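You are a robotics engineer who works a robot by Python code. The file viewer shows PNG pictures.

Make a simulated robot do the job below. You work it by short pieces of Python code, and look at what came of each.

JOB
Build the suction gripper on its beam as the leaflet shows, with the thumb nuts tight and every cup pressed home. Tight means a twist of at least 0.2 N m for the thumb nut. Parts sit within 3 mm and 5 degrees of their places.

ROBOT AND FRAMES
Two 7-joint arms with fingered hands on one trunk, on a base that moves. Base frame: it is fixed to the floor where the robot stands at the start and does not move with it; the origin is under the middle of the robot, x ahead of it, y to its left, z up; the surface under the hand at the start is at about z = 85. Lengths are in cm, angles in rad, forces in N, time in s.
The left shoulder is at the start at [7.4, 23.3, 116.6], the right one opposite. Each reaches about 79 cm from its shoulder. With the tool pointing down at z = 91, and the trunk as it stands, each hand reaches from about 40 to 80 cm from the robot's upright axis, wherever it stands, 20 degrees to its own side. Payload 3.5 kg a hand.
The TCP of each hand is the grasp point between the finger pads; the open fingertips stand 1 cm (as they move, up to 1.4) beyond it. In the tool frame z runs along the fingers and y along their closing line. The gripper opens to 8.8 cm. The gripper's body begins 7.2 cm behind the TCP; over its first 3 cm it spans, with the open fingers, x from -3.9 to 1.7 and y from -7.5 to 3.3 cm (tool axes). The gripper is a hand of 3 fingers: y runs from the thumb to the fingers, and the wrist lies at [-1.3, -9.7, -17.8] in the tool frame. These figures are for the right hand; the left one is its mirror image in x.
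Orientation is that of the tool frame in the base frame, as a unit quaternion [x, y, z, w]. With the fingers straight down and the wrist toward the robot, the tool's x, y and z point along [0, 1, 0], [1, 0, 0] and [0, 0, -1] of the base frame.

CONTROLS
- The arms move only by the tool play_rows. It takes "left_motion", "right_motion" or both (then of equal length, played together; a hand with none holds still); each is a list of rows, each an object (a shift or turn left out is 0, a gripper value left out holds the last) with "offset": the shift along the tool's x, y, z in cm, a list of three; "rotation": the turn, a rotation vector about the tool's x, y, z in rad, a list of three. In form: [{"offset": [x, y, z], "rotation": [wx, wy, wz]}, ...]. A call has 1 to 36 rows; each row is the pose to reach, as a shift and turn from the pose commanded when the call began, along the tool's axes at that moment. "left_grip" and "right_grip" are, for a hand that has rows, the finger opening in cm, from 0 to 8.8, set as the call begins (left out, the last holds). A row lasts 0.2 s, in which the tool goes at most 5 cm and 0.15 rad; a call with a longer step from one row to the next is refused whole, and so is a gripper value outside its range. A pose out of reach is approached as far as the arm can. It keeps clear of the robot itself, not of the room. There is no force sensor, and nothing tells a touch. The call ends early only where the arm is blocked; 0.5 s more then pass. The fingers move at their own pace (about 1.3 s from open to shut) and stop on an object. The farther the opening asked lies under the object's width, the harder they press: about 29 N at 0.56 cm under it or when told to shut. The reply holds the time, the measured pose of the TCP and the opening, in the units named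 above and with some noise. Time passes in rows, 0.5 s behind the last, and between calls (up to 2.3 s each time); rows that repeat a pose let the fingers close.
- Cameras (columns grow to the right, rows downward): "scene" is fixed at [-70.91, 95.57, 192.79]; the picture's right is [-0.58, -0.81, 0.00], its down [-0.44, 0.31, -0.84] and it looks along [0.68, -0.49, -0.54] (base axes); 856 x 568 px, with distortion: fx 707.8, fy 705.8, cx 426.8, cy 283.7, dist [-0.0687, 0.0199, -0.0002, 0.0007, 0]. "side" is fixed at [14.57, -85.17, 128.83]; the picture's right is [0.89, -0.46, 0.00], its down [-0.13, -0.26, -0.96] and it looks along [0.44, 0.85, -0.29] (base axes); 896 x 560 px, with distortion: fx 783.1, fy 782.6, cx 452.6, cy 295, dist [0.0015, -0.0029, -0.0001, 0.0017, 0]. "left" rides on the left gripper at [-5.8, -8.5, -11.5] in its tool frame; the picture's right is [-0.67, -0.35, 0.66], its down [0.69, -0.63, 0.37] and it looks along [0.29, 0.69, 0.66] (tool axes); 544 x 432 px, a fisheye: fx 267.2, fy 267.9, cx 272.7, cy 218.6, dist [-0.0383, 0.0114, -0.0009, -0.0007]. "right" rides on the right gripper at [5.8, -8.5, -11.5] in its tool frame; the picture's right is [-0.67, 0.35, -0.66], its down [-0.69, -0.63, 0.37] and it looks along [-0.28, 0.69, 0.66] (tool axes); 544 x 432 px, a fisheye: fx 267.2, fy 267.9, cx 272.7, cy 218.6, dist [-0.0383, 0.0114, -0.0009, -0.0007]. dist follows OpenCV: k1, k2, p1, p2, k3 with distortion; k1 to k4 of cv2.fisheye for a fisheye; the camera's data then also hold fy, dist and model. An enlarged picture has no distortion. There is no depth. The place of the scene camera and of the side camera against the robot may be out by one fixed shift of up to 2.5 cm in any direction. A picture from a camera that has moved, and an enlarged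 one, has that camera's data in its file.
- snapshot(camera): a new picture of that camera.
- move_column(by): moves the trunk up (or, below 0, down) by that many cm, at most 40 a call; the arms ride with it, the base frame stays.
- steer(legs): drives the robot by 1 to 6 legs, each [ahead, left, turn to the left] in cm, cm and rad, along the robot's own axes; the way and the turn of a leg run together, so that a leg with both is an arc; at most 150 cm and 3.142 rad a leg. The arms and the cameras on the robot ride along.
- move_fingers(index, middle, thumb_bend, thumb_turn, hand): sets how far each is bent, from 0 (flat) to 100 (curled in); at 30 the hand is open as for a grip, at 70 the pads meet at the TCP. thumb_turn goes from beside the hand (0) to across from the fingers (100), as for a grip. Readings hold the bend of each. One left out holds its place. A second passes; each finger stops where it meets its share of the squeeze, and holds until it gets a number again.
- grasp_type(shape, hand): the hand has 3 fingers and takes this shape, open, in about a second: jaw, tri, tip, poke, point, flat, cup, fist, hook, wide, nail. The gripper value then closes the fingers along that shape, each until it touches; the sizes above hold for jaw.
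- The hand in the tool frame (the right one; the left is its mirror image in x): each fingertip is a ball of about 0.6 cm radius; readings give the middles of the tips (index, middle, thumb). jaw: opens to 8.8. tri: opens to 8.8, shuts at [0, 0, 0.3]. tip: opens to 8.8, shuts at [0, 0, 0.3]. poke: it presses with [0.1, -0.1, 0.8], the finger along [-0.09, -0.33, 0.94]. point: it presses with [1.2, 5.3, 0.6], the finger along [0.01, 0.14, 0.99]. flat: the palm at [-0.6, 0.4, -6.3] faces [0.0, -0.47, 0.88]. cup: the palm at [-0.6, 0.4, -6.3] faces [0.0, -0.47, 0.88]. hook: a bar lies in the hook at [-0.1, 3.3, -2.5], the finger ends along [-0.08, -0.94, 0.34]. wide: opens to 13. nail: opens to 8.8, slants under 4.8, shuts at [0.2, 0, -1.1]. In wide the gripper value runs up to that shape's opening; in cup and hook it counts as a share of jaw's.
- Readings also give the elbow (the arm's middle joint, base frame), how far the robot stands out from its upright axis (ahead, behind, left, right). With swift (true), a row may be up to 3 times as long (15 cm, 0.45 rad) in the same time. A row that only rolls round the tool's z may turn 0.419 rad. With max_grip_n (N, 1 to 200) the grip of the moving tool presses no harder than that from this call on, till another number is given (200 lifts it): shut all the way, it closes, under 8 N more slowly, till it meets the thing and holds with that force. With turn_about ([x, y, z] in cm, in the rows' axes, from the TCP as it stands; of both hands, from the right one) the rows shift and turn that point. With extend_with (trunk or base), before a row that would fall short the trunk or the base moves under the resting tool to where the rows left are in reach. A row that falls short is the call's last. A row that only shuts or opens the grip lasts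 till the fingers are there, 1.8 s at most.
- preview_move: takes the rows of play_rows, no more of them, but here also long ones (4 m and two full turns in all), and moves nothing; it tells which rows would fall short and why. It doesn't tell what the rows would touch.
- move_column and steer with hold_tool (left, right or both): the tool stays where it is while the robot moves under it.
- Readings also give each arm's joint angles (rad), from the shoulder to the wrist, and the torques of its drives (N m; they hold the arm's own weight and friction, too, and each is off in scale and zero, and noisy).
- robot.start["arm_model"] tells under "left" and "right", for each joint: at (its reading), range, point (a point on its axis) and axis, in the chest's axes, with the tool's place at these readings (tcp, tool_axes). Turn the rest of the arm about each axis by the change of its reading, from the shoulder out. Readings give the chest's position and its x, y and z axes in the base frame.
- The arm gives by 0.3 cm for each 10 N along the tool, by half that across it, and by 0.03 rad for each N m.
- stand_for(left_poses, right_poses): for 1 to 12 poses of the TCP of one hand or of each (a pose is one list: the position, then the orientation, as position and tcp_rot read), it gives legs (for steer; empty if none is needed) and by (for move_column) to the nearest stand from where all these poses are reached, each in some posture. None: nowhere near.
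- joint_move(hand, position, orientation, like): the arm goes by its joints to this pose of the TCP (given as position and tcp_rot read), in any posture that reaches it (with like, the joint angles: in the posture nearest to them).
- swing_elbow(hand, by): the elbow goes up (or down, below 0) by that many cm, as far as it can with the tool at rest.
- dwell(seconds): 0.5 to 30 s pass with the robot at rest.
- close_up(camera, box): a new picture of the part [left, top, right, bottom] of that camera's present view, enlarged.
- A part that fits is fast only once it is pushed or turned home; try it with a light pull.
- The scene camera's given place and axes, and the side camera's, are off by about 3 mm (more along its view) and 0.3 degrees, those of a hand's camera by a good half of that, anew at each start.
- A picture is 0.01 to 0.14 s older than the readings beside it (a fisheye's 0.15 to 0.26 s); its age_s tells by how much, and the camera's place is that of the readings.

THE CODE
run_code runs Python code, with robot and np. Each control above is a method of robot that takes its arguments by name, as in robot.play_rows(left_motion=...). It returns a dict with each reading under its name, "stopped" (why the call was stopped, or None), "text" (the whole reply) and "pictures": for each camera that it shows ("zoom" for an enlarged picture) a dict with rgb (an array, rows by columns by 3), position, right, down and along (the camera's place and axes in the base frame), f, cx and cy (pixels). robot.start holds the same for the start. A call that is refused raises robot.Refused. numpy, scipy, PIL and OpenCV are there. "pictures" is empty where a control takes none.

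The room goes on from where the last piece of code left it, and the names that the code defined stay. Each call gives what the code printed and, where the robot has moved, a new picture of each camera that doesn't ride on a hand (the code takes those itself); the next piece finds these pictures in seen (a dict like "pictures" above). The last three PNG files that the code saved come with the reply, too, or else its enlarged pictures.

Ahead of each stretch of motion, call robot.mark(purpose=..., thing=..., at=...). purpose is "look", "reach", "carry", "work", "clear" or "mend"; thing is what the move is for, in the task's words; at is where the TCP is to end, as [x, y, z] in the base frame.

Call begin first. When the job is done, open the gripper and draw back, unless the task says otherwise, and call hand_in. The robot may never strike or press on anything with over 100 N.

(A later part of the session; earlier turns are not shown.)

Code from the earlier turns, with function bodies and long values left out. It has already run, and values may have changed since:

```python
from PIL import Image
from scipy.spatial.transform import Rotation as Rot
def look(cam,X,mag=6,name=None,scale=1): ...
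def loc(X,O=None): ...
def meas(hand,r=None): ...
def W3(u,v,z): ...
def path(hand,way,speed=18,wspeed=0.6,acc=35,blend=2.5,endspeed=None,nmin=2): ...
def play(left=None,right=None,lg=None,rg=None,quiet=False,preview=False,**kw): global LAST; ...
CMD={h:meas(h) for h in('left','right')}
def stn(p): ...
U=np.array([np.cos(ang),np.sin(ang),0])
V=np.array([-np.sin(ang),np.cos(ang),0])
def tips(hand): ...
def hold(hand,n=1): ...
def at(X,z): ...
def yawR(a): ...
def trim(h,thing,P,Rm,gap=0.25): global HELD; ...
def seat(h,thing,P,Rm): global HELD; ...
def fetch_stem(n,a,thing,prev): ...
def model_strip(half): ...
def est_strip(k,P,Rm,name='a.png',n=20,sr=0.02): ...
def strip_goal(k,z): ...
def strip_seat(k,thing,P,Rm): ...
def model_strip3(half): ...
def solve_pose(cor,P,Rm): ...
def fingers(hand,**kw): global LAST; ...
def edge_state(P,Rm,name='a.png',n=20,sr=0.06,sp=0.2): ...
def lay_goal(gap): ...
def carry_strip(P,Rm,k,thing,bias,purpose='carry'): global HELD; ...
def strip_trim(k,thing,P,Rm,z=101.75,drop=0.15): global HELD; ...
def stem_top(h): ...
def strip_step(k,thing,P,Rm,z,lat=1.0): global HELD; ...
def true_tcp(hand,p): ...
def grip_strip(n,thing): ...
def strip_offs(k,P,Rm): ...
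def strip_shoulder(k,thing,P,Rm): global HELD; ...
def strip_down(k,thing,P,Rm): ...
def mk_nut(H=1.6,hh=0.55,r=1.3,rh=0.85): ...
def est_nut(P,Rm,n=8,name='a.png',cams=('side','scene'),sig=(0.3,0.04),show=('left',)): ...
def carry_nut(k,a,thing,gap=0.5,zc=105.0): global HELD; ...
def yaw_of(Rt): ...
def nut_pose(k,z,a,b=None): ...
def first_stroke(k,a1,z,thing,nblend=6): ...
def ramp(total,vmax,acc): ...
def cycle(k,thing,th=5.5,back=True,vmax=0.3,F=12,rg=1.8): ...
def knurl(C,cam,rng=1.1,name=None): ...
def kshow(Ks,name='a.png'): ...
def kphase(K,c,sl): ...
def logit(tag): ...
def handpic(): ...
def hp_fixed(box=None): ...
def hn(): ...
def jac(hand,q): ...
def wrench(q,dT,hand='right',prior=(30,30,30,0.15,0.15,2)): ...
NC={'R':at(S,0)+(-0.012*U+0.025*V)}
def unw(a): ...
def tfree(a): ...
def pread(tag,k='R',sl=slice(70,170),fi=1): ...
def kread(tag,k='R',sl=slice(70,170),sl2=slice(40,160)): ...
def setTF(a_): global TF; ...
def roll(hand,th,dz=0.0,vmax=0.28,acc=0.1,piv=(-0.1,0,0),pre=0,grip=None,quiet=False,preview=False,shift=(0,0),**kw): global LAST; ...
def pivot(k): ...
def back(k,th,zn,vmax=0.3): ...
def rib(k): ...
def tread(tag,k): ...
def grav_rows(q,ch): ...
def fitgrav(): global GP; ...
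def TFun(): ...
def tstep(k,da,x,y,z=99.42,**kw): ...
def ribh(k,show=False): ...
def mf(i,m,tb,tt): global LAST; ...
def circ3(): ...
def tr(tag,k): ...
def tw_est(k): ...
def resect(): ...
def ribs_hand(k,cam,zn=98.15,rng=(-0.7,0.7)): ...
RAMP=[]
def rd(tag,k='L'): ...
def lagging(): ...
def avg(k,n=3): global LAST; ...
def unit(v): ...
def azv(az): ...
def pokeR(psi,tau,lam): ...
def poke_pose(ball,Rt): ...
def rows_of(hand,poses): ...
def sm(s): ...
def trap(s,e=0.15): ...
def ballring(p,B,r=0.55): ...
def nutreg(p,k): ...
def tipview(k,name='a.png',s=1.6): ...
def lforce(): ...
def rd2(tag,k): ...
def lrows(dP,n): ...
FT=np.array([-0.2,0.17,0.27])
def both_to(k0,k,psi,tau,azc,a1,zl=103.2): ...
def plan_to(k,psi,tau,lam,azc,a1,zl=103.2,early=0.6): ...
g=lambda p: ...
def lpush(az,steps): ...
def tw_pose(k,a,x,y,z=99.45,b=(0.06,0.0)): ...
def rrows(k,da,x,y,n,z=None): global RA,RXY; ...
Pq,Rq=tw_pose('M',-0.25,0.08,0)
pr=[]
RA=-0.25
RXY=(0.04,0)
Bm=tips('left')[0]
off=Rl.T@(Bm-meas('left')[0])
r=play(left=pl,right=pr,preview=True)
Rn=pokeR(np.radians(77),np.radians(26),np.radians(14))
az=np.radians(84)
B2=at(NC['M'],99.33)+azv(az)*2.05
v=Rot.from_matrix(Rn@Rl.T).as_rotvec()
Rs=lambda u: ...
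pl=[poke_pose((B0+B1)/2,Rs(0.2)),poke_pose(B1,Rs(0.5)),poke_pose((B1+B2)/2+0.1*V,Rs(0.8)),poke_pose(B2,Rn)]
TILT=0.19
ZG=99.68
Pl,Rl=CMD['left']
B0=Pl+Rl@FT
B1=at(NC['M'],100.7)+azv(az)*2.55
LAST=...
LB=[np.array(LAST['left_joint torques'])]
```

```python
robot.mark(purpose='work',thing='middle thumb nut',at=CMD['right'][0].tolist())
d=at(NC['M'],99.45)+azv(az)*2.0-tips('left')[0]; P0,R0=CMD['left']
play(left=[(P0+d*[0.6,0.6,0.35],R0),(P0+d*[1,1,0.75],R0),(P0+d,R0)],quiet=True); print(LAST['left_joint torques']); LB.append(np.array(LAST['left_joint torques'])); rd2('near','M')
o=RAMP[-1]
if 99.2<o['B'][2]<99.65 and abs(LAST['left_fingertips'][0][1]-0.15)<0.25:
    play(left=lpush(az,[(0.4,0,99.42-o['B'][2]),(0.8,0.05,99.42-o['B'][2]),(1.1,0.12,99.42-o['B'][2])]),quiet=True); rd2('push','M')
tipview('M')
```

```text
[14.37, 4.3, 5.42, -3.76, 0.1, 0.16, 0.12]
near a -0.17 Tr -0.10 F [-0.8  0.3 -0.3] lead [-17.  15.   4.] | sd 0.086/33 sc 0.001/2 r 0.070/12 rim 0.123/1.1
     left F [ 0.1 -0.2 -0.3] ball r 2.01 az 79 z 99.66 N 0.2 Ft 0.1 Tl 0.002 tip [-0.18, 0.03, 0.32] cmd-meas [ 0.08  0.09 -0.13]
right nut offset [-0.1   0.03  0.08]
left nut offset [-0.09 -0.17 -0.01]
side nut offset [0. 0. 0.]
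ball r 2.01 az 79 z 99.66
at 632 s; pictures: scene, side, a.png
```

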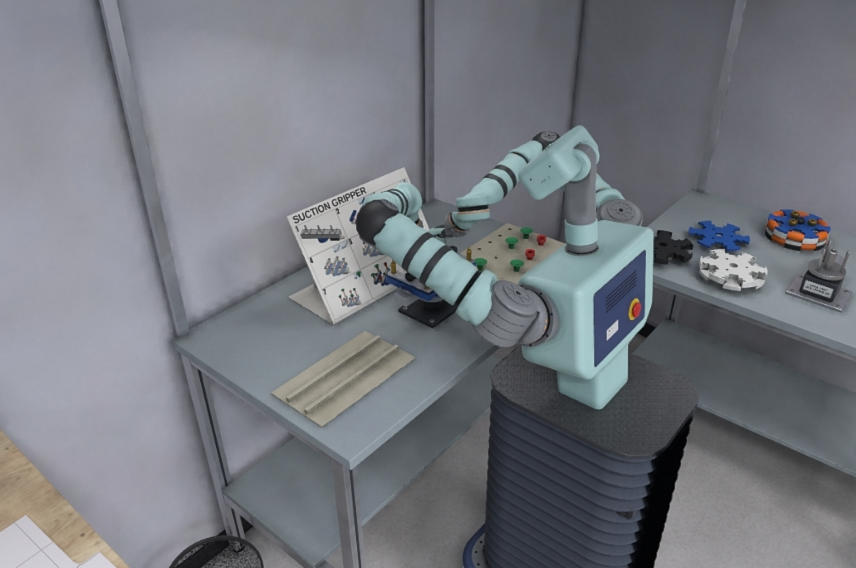

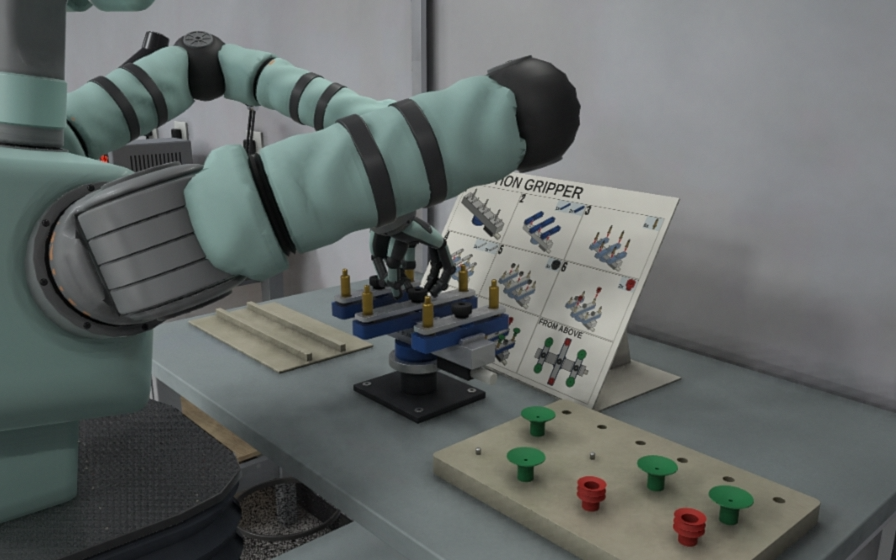

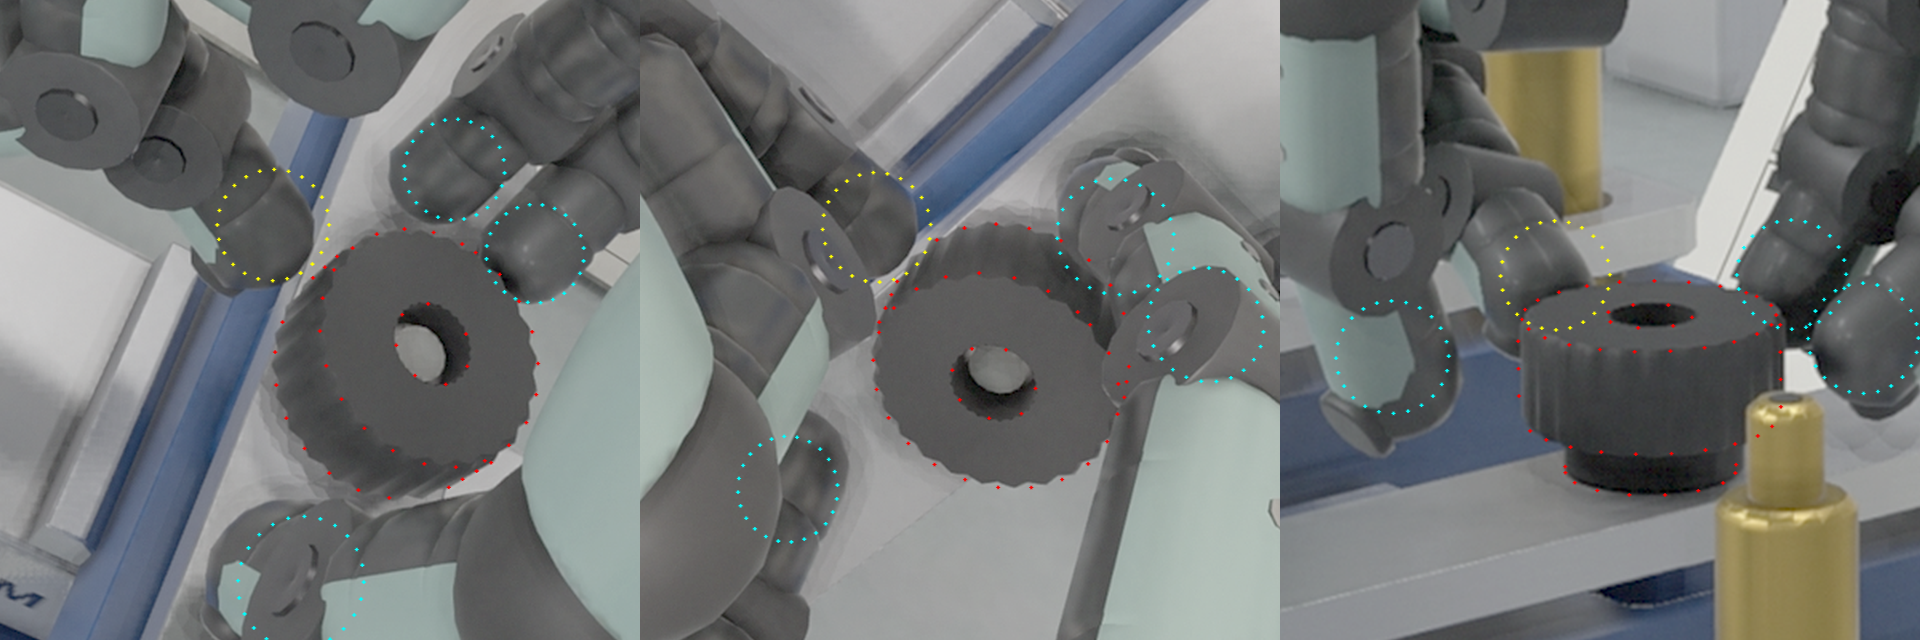

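```python
play(left=lpush(az,[(0.15,-0.05,-0.22),(0.55,-0.05,-0.25),(0.95,0.03,-0.25),(1.3,0.15,-0.25)]),quiet=True); rd2('push','M'); tipview('M')
```

```text
push a -0.17 Tr -0.12 F [-1.  -0.6 -0.9] lead [-17.  15.   4.] | sd 0.090/23 sc -0.048/5 r 0.126/16 rim 0.127/1.2
     left F [ -1.1 -11.2  -2.3] ball r 1.53 az 76 z 98.93 N 11.1 Ft 1.7 Tl 0.022 tip [-0.18, 0.45, 0.4] cmd-meas [ 0.08 -0.5   0.  ]
right nut offset [ 0.03 -0.11 -0.14]
left nut offset [-0.2  -0.01 -0.14]
side nut offset [0. 0. 0.]
ball r 1.53 az 76 z 98.93
at 634 s; pictures: scene, side, a.png
```

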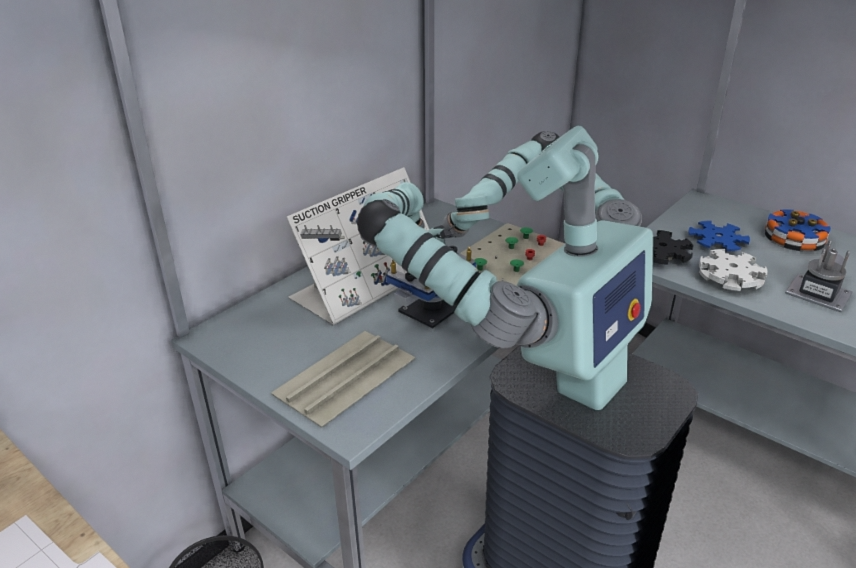

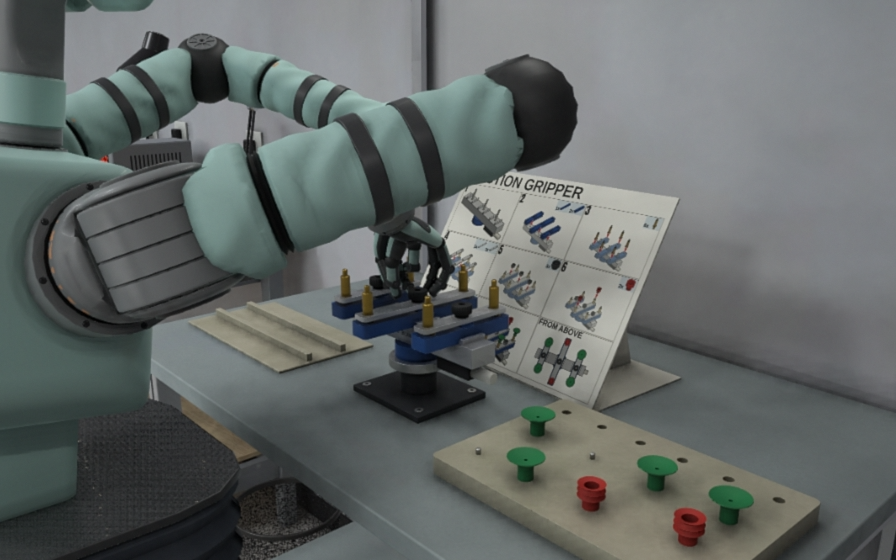

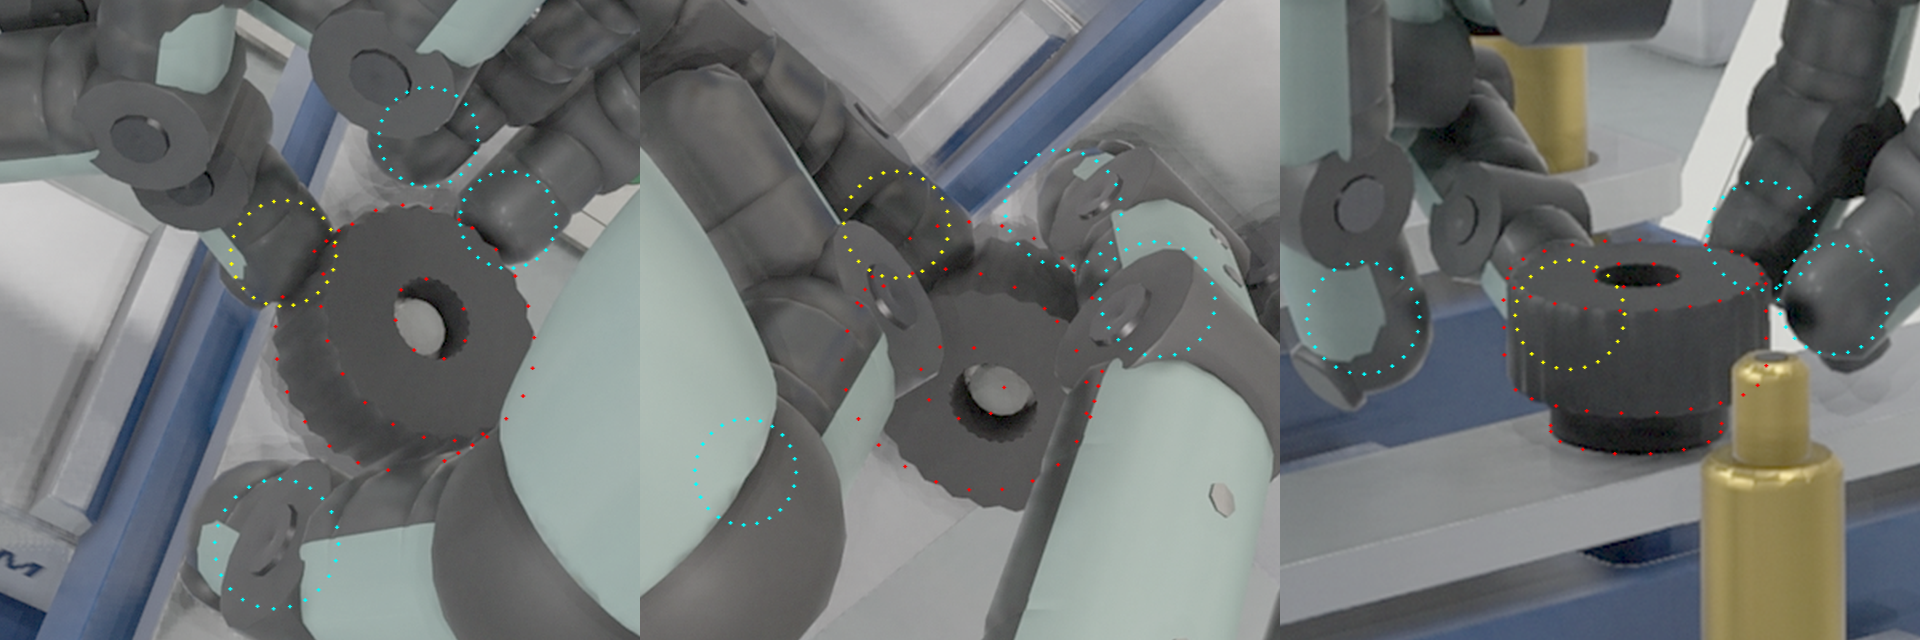

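```python
az=np.radians(78)
play(left=lpush(az,[(0.3,0.1,0.2),(0.6,0.25,0.38),(0.9,0.42,0.5)]),quiet=True); rd2('push','M'); tipview('M')
```

```text
push a -0.17 Tr -0.13 F [-0.8  0.1  0.4] lead [-17.  15.   4.] | sd 0.086/20 sc 0.073/3 r 0.096/19 rim 0.122/2.0
     left F [ -0.9 -25.7   0.9] ball r 1.58 az 62 z 99.20 N 23.0 Ft 11.3 Tl 0.147 tip [-0.17, 0.71, 0.42] cmd-meas [-0.1  -1.21  0.03]
right nut offset [-0.06 -0.05 -0.06]
left nut offset [-0.28  0.11 -0.15]
side nut offset [0. 0. 0.]
ball r 1.58 az 62 z 99.20
at 635 s; pictures: scene, side, a.png
```

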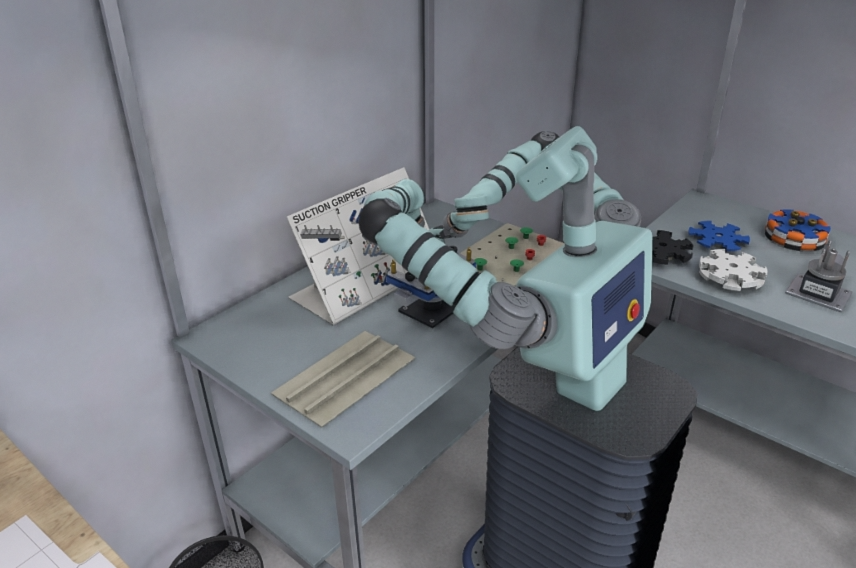

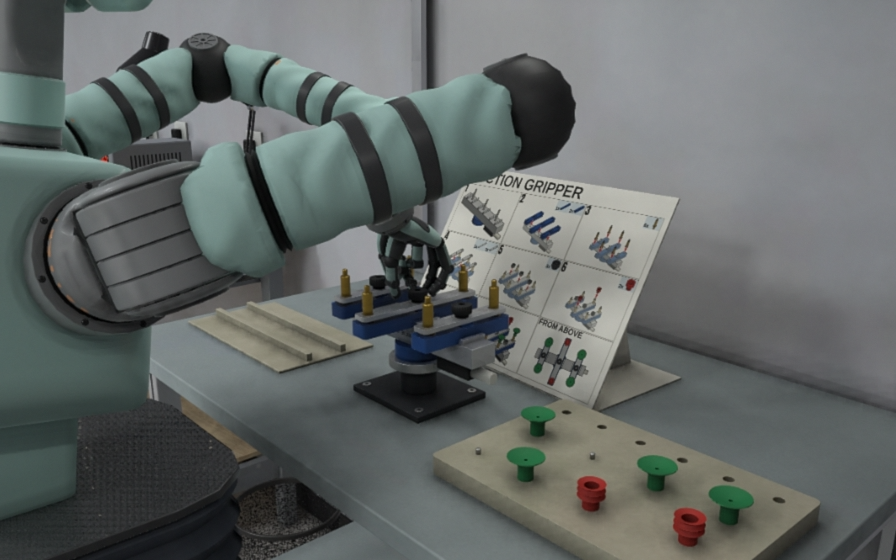

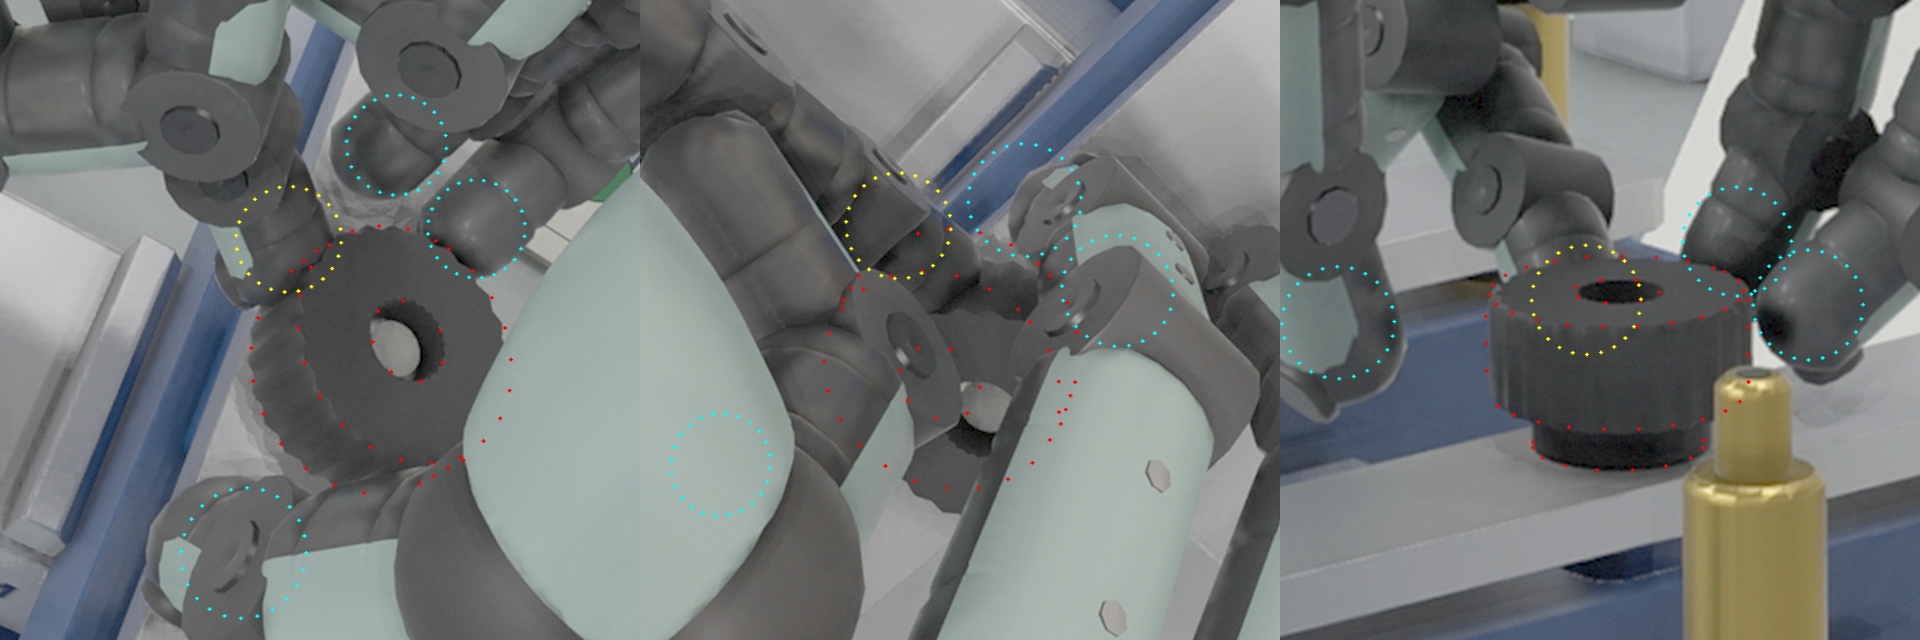

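```python
az=np.radians(68)
play(right=rrows('M',0.1,0.1,0,2),left=lpush(az,[(0.15,0,0),(0.28,0,0)]),quiet=True); rd2('free','M')
play(right=hold('right'),rg=0,max_grip_n=20,quiet=True); rd2('grip','M')
for i in range(3):
    play(right=rrows('M',0.125,0.07-0.03*i,0,2),quiet=True); rd2('s','M'); o=RAMP[-1]
    if LAST['stopped'] or o['n']<18 or abs(o['lead'][2][2])>25: break
tipview('M')
Image.fromarray(np.hstack([g(look('side',W3(0,3,104),4.5))[8:552],np.pad(g(robot.snapshot(camera='right')['pictures']['right']),((0,112),(0,0),(0,0)))])).save('b.png')
```

```text
free a -0.26 Tr -0.11 F [-0.8 -0.6 -0.7] lead [-17.  15.   4.] | sd 0.089/17 sc 0.001/2 r 0.068/10 rim -0.122/1.4
     left F [ -2.3 -34.2   2.8] ball r 1.58 az 66 z 99.29 N 32.1 Ft 11.9 Tl 0.154 tip [-0.17, 0.71, 0.42] cmd-meas [-0.11 -1.51 -0.06]
grip a -0.26 Tr -0.13 F [-2.9 -1.8 -2.2] lead [-36.  25.  15.] | sd 0.088/16 sc -0.125/1 r 0.060/5 rim -0.129/2.3
     left F [ -0.2 -35.7   6.6] ball r 1.33 az 63 z 99.39 N 32.0 Ft 15.9 Tl 0.207 tip [-0.11, 0.48, 0.41] cmd-meas [-0.1  -1.41  0.02]
s a -0.38 Tr -0.08 F [-3.7 -0.1 -1. ] lead [-39.  17.   9.] | sd 0.089/15 sc -0.052/0 r 0.042/8 rim 0.090/1.4
     left F [  0.2 -35.6   6. ] ball r 1.34 az 63 z 99.38 N 31.8 Ft 16.1 Tl 0.210 tip [-0.11, 0.48, 0.41] cmd-meas [-0.1  -1.42  0.03]
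s a -0.51 Tr 0.04 F [-5.7 -0.7 -2. ] lead [-39.  22.   8.] | sd 0.077/18 sc 0.014/1 r 0.112/14 rim 0.111/1.5
     left F [ -0.3 -35.4   6.5] ball r 1.34 az 63 z 99.37 N 31.8 Ft 15.6 Tl 0.202 tip [-0.11, 0.48, 0.41] cmd-meas [-0.1  -1.42  0.04]
s a -0.63 Tr 0.13 F [-11.3  -1.2  -2.4] lead [-33.  27.   2.] | sd 0.053/20 sc -0.080/1 r 0.125/26 rim 0.104/1.7
     left F [ -1.2 -34.7   6.3] ball r 1.37 az 62 z 99.36 N 31.3 Ft 15.1 Tl 0.196 tip [-0.11, 0.48, 0.41] cmd-meas [-0.14 -1.43  0.05]
right nut offset [ 0.06  0.05 -0.16]
left nut offset [-0.15  0.06  0.04]
side nut offset [0. 0. 0.]
ball r 1.37 az 62 z 99.36
at 641 s; pictures: scene, side, a.png, b.png
```

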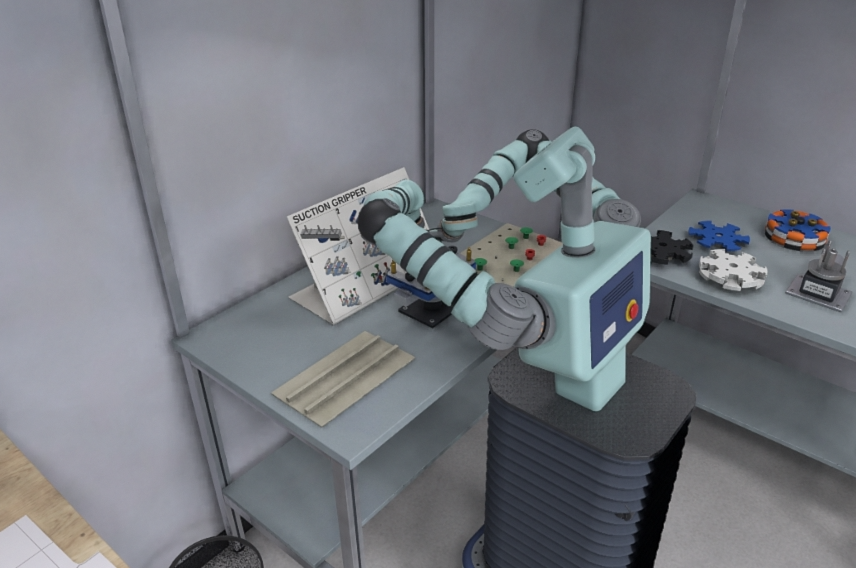

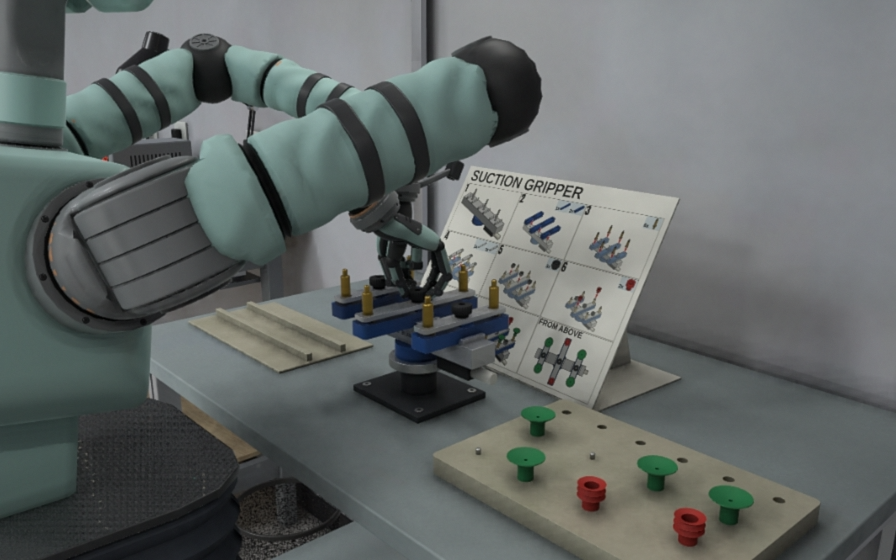

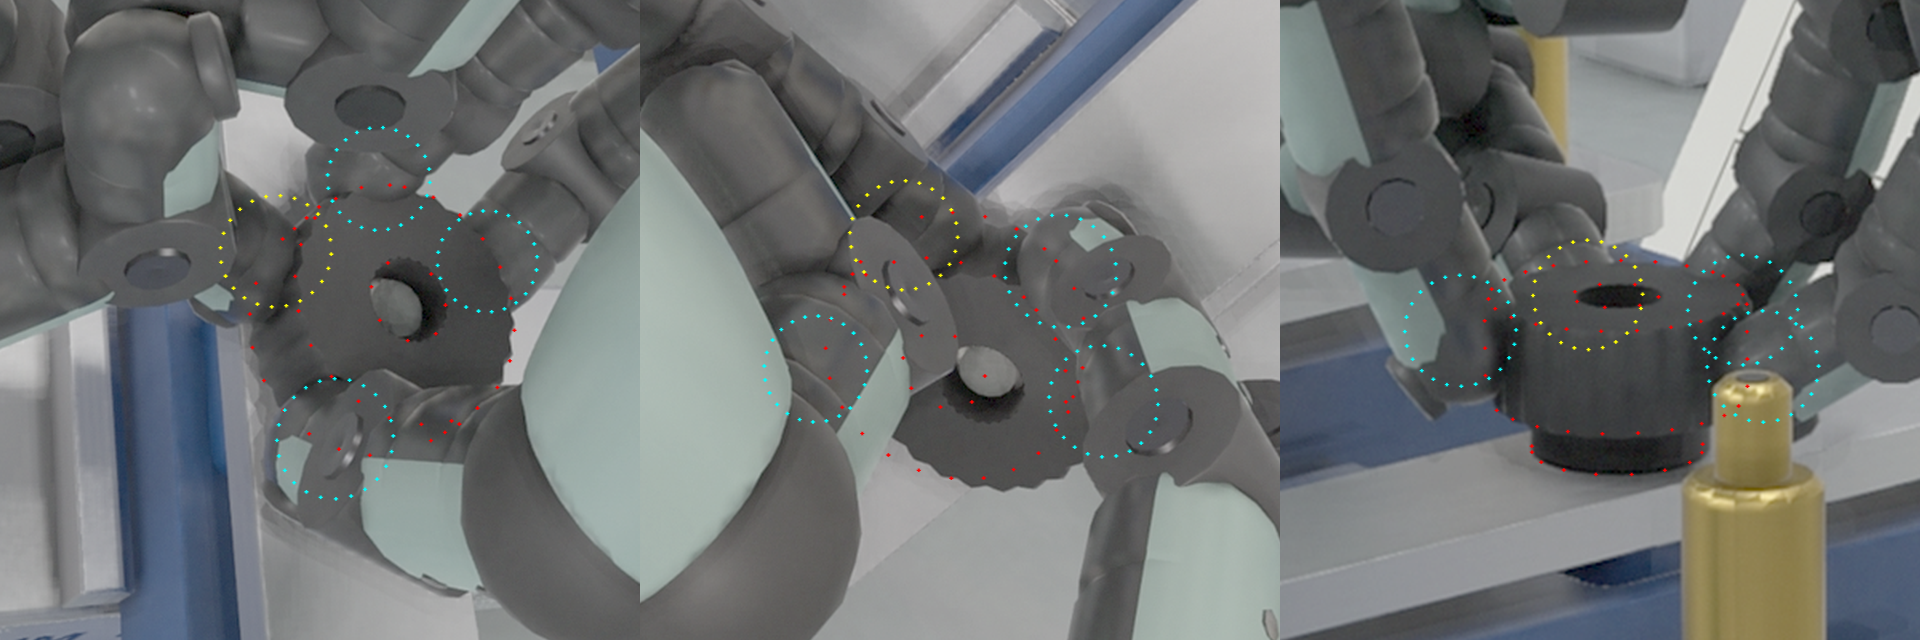

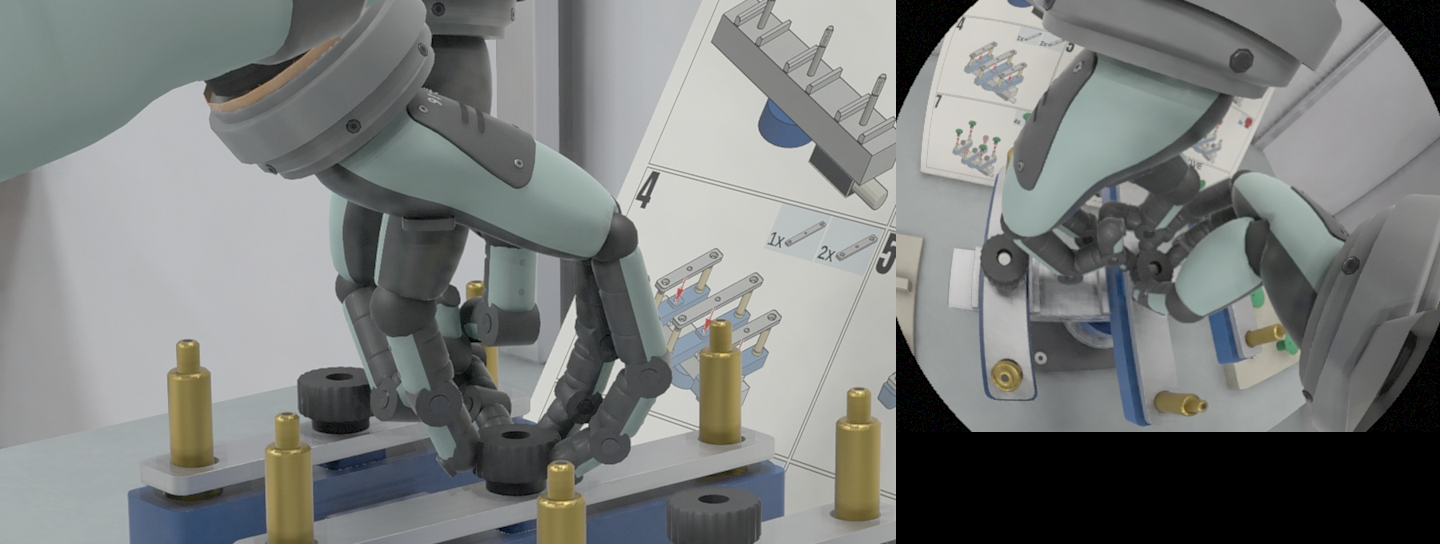

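```python
play(right=rrows('M',0.11,0.02,0,2),quiet=True); rd2('s','M')
LAST=robot.dwell(seconds=0.5); rd2('hold','M')
tipview('M')
```

```text
s a -0.75 Tr 0.09 F [ 2.1 -2.   0.4] lead [-13.  36.   1.] | sd 0.000/19 sc -0.113/1 r 0.081/31 rim 0.060/1.8
     left F [ -1.4 -37.8   6.1] ball r 1.45 az 63 z 99.29 N 34.4 Ft 15.6 Tl 0.203 tip [-0.11, 0.48, 0.41] cmd-meas [-0.15 -1.51  0.12]
hold a -0.75 Tr 0.07 F [ 2.2 -1.7 -0.6] lead [-12.  40.  -3.] | sd -0.002/20 sc -0.106/2 r 0.088/27 rim 0.053/0.6
     left F [ -2.5 -37.2   6.8] ball r 1.46 az 63 z 99.29 N 34.3 Ft 14.6 Tl 0.189 tip [-0.11, 0.48, 0.41] cmd-meas [-0.16 -1.52  0.12]
right nut offset [ 0.04 -0.09 -0.09]
left nut offset [ 0.03 -0.09 -0.01]
side nut offset [0. 0. 0.]
ball r 1.46 az 63 z 99.29
at 642 s; pictures: scene, side, a.png
```

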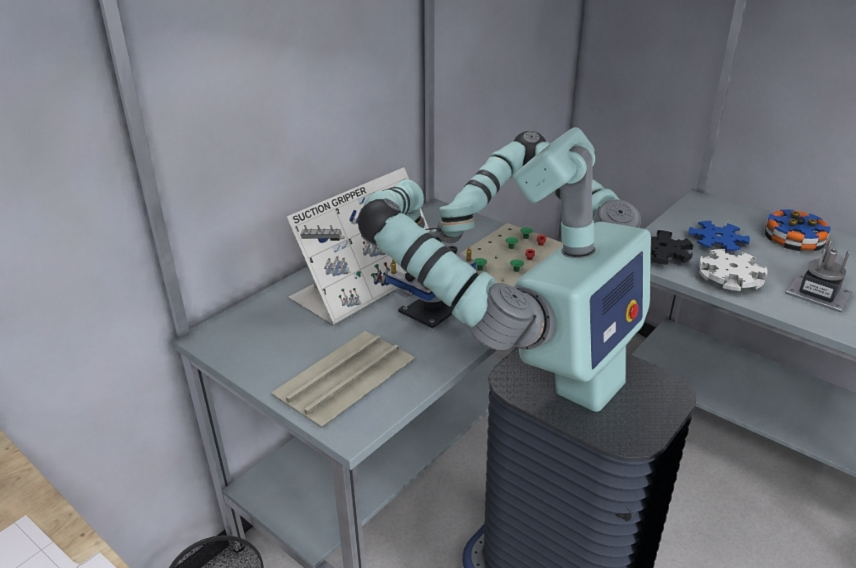

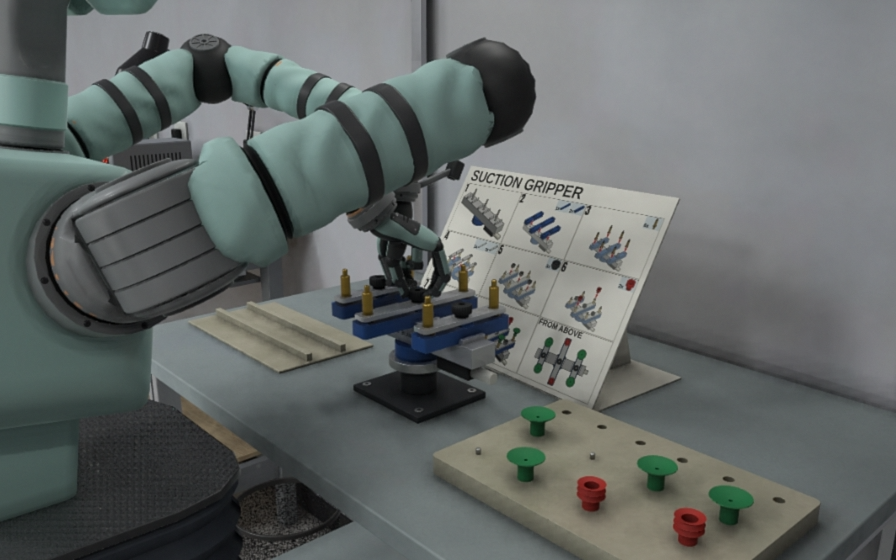

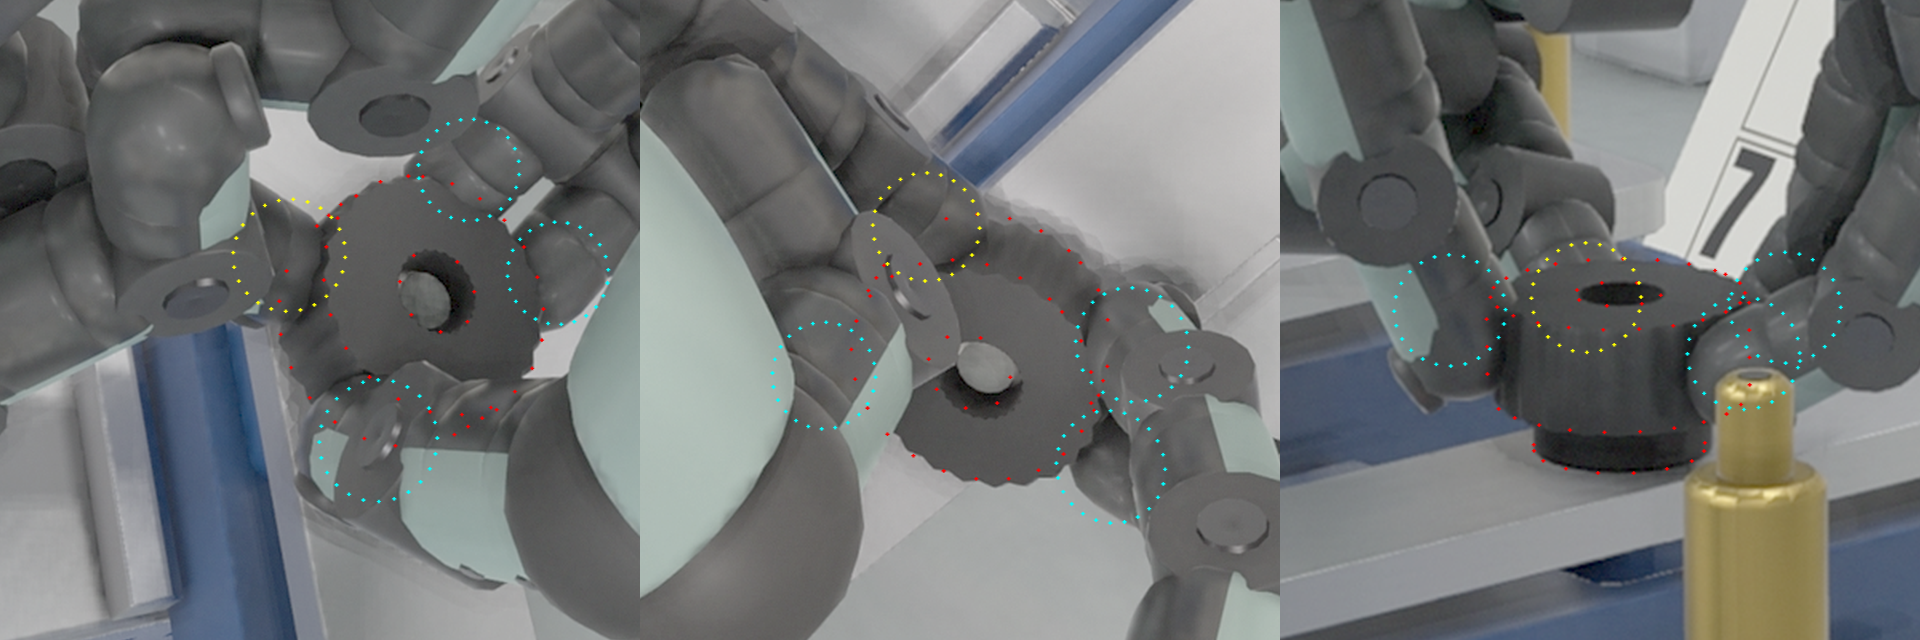

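```python
Pl,Rl=CMD['left']; B0=Pl+Rl@FT; Bs=at(NC['M'],100.0)+azv(np.radians(72))*2.35
robot.mark(purpose='clear',thing='middle thumb nut',at=at(CMD['right'][0],103.2).tolist())
play(left=[poke_pose(B0+(Bs-B0)*np.array([u,u,u**3]),Rl) for u in(0.35,0.7,1.0)],right=rrows('M',-0.1,0.08,0,3),rg=3.6,quiet=True)
print('after release',rib('M'),ribh('M'),LAST['left_fingertips'][0])
Pl,Rl=CMD['left']; Pn=poke_pose(at(NC['R'],99.75)+azv(np.radians(84))*2.25,Rl)[0]
G,Rg=tw_pose('R',-0.24,0.08,0,z=ZG); Pr,Rr=CMD['right']; zl=103.2
pl=path('left',[(at(Pl,zl+0.5),None,2.0),(at(Pn,zl+0.5),Rl,2.0),(Pn,Rl)],speed=9,acc=20,endspeed=8)
pr=path('right',[(at(Pr,zl),None,2.0),(at(G,zl),Rg,2.0),(G,Rg)],speed=9,acc=20,endspeed=8)
r=play(left=pl,right=pr,preview=True); assert 'every row' in r['text']
robot.mark(purpose='reach',thing='right thumb nut',at=G.tolist())
play(left=pl,right=pr); RA=-0.24; RXY=(0.08,0); print(LAST['left_joint torques'])
LB=[np.array(LAST['left_joint torques'])]; rd2('free','R'); tipview('R')
Image.fromarray(np.hstack([g(look('side',W3(0,-5,103),4.5))[8:552],g(look('right',W3(1,-3,101),2))])).save('b.png')
```

```text
after release {'scene': (np.float64(-0.085), 4), 'side': (np.float64(-0.002), 9)} (0.047, 1.5) [-0.14, -0.11, 0.27]
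12 rows: every row is in reach
left fingertips at the last pose, as now bent (base frame): [[58.2, -0.8, 100.1], [57.1, 1.9, 103.2], [58.4, 1.8, 102.6]]
right fingertips at the last pose, as now bent (base frame): [[61.1, -2.2, 99.6], [61.1, -3.6, 99.3], [56.2, -2.8, 99.6]]
left loc [ -0.081  -6.237 100.02 ] meas-cmd [-0.159 -0.086 -0.067] rot [ 0.    -0.003  0.001] open 0.01 tips [[-0.14, 0.06, 0.25], [0.8, -0.33, -3.83], [-0.51, -0.37, -3.38]] q [2.126, 0.44, -1.799, 1.309, 2.754, -1.403, 2.993]
right loc [-0.016 -8.457 99.82 ] meas-cmd [ 0.036 -0.062  0.14 ] rot [-0.001  0.003 -0.001] open 3.7 tips [[0.48, 2.46, 0.27], [-0.97, 2.38, 0.26], [0.03, -2.51, 0.21]] q [1.85, 1.162, -1.564, 2.243, -2.529, 1.511, -1.658]
[14.49, 5.19, 4.83, -4.06, 0.09, 0.19, 0.11]
free a -0.24 Tr -0.11 F [-0.7 -0.1 -0.7] lead [-14.  20.   3.] | sd -0.001/46 sc -0.000/0 r -0.013/24 rim 0.058/0.7
     left F [0. 0. 0.] ball r 2.09 az 89 z 99.79 N -0.0 Ft 0.0 Tl 0.000 tip [-0.14, 0.06, 0.25] cmd-meas [0.16 0.09 0.07]
right nut offset [-0.03  0.08 -0.06]
left nut offset [0.3  0.02 0.06]
side nut offset [0. 0. 0.]
ball r 2.09 az 89 z 99.79
at 647 s; pictures: scene, side, a.png, b.png
```

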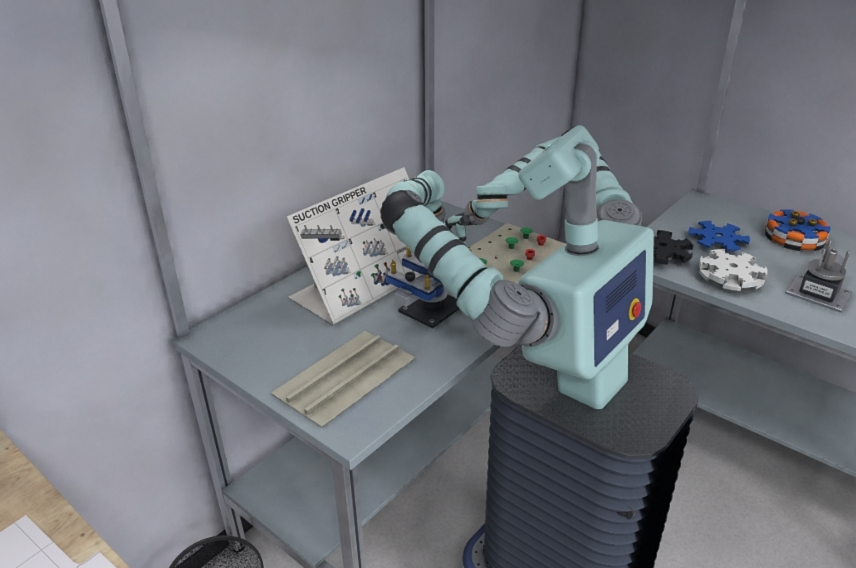

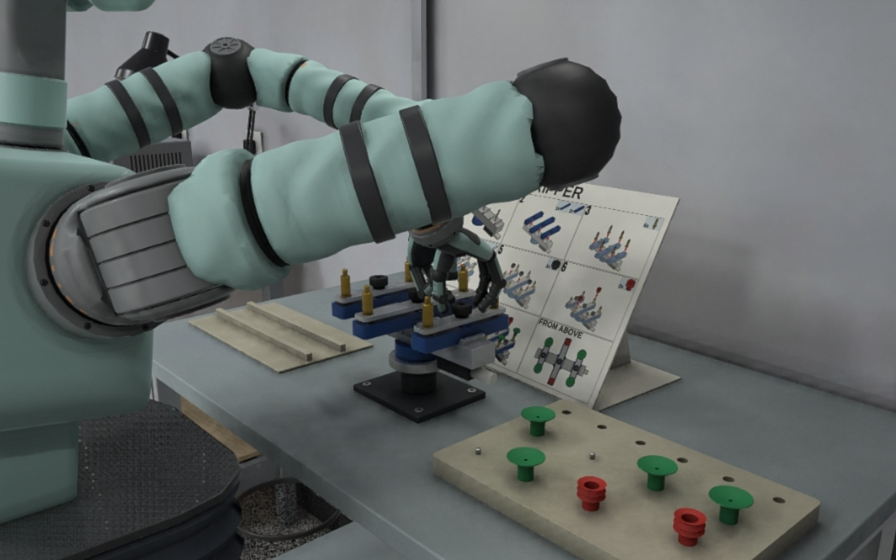

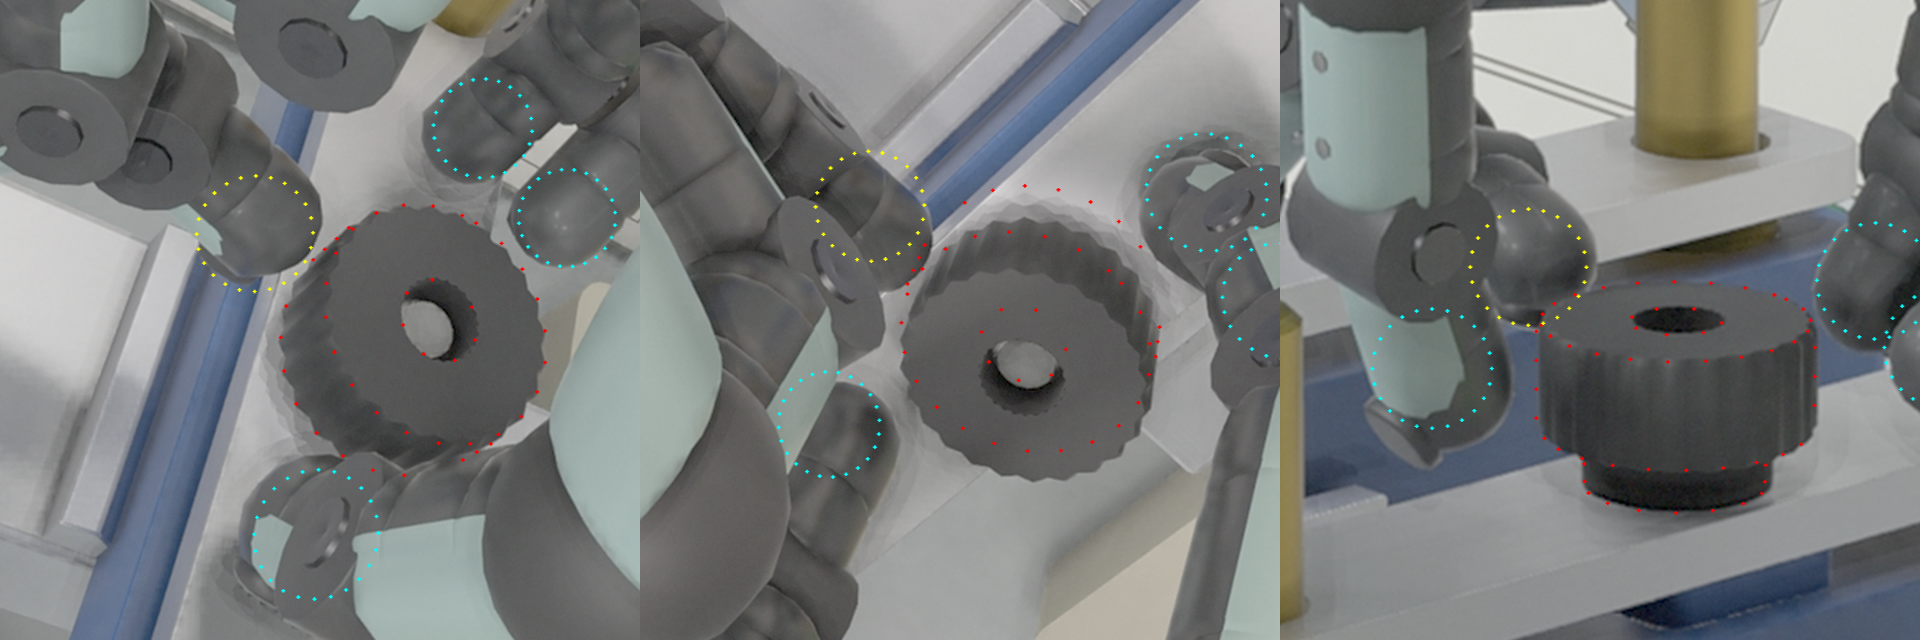

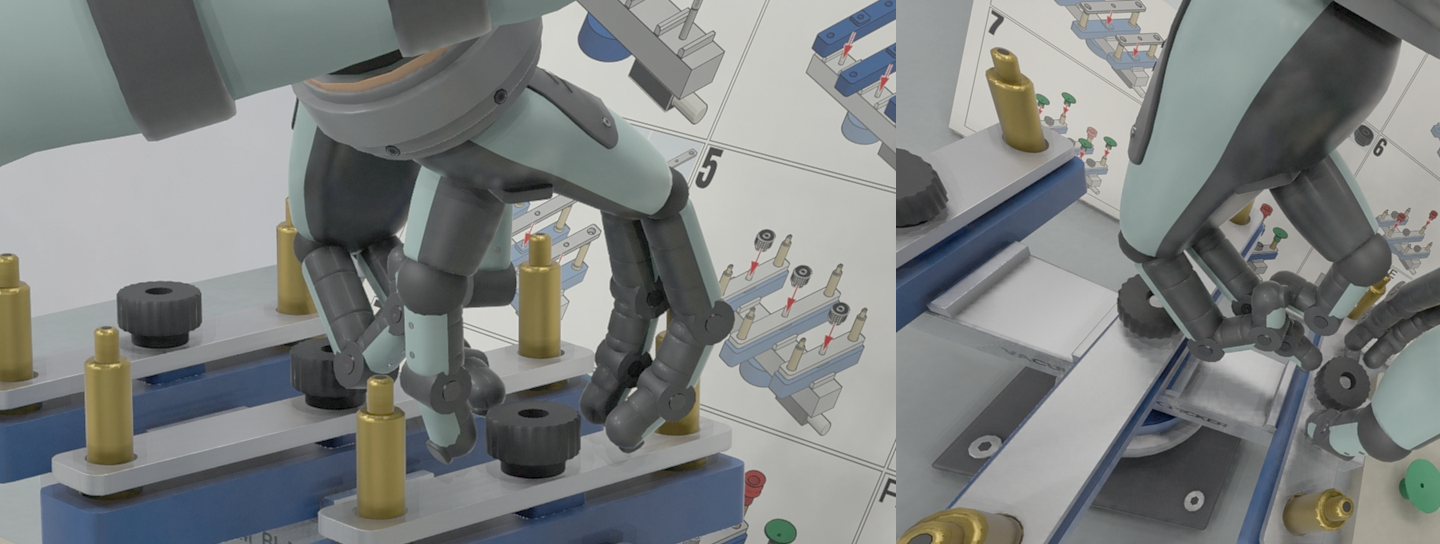

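```python
robot.mark(purpose='work',thing='right thumb nut',at=CMD['right'][0].tolist())
az=np.radians(85)
play(left=lpush(az,[(0.12,0,-0.3),(0.55,0,-0.35),(0.95,0.08,-0.3),(1.35,0.2,-0.2)]),quiet=True); rd2('push','R'); o=RAMP[-1]
if 98.9<o['B'][2]<99.6 and o['n']>7 and o['az']>np.radians(68):
    play(left=lpush(o['az'],[(0.35,0.1,0.15),(0.7,0.22,0.28),(1.0,0.35,0.36)]),quiet=True); rd2('push','R')
tipview('R')
```

```text
push a -0.24 Tr -0.10 F [-0.8 -0.  -0.6] lead [-14.  20.   3.] | sd -0.001/45 sc -0.000/0 r -0.129/6 rim 0.048/1.5
     left F [ 0.4 -9.6 -0. ] ball r 1.55 az 83 z 99.61 N 9.5 Ft 1.6 Tl 0.021 tip [-0.13, 0.39, 0.44] cmd-meas [ 0.01 -0.63 -0.32]
right nut offset [ 0.05  0.04 -0.07]
left nut offset [ 0.16  0.07 -0.08]
side nut offset [0. 0. 0.]
ball r 1.55 az 83 z 99.61
at 648 s; pictures: scene, side, a.png
```

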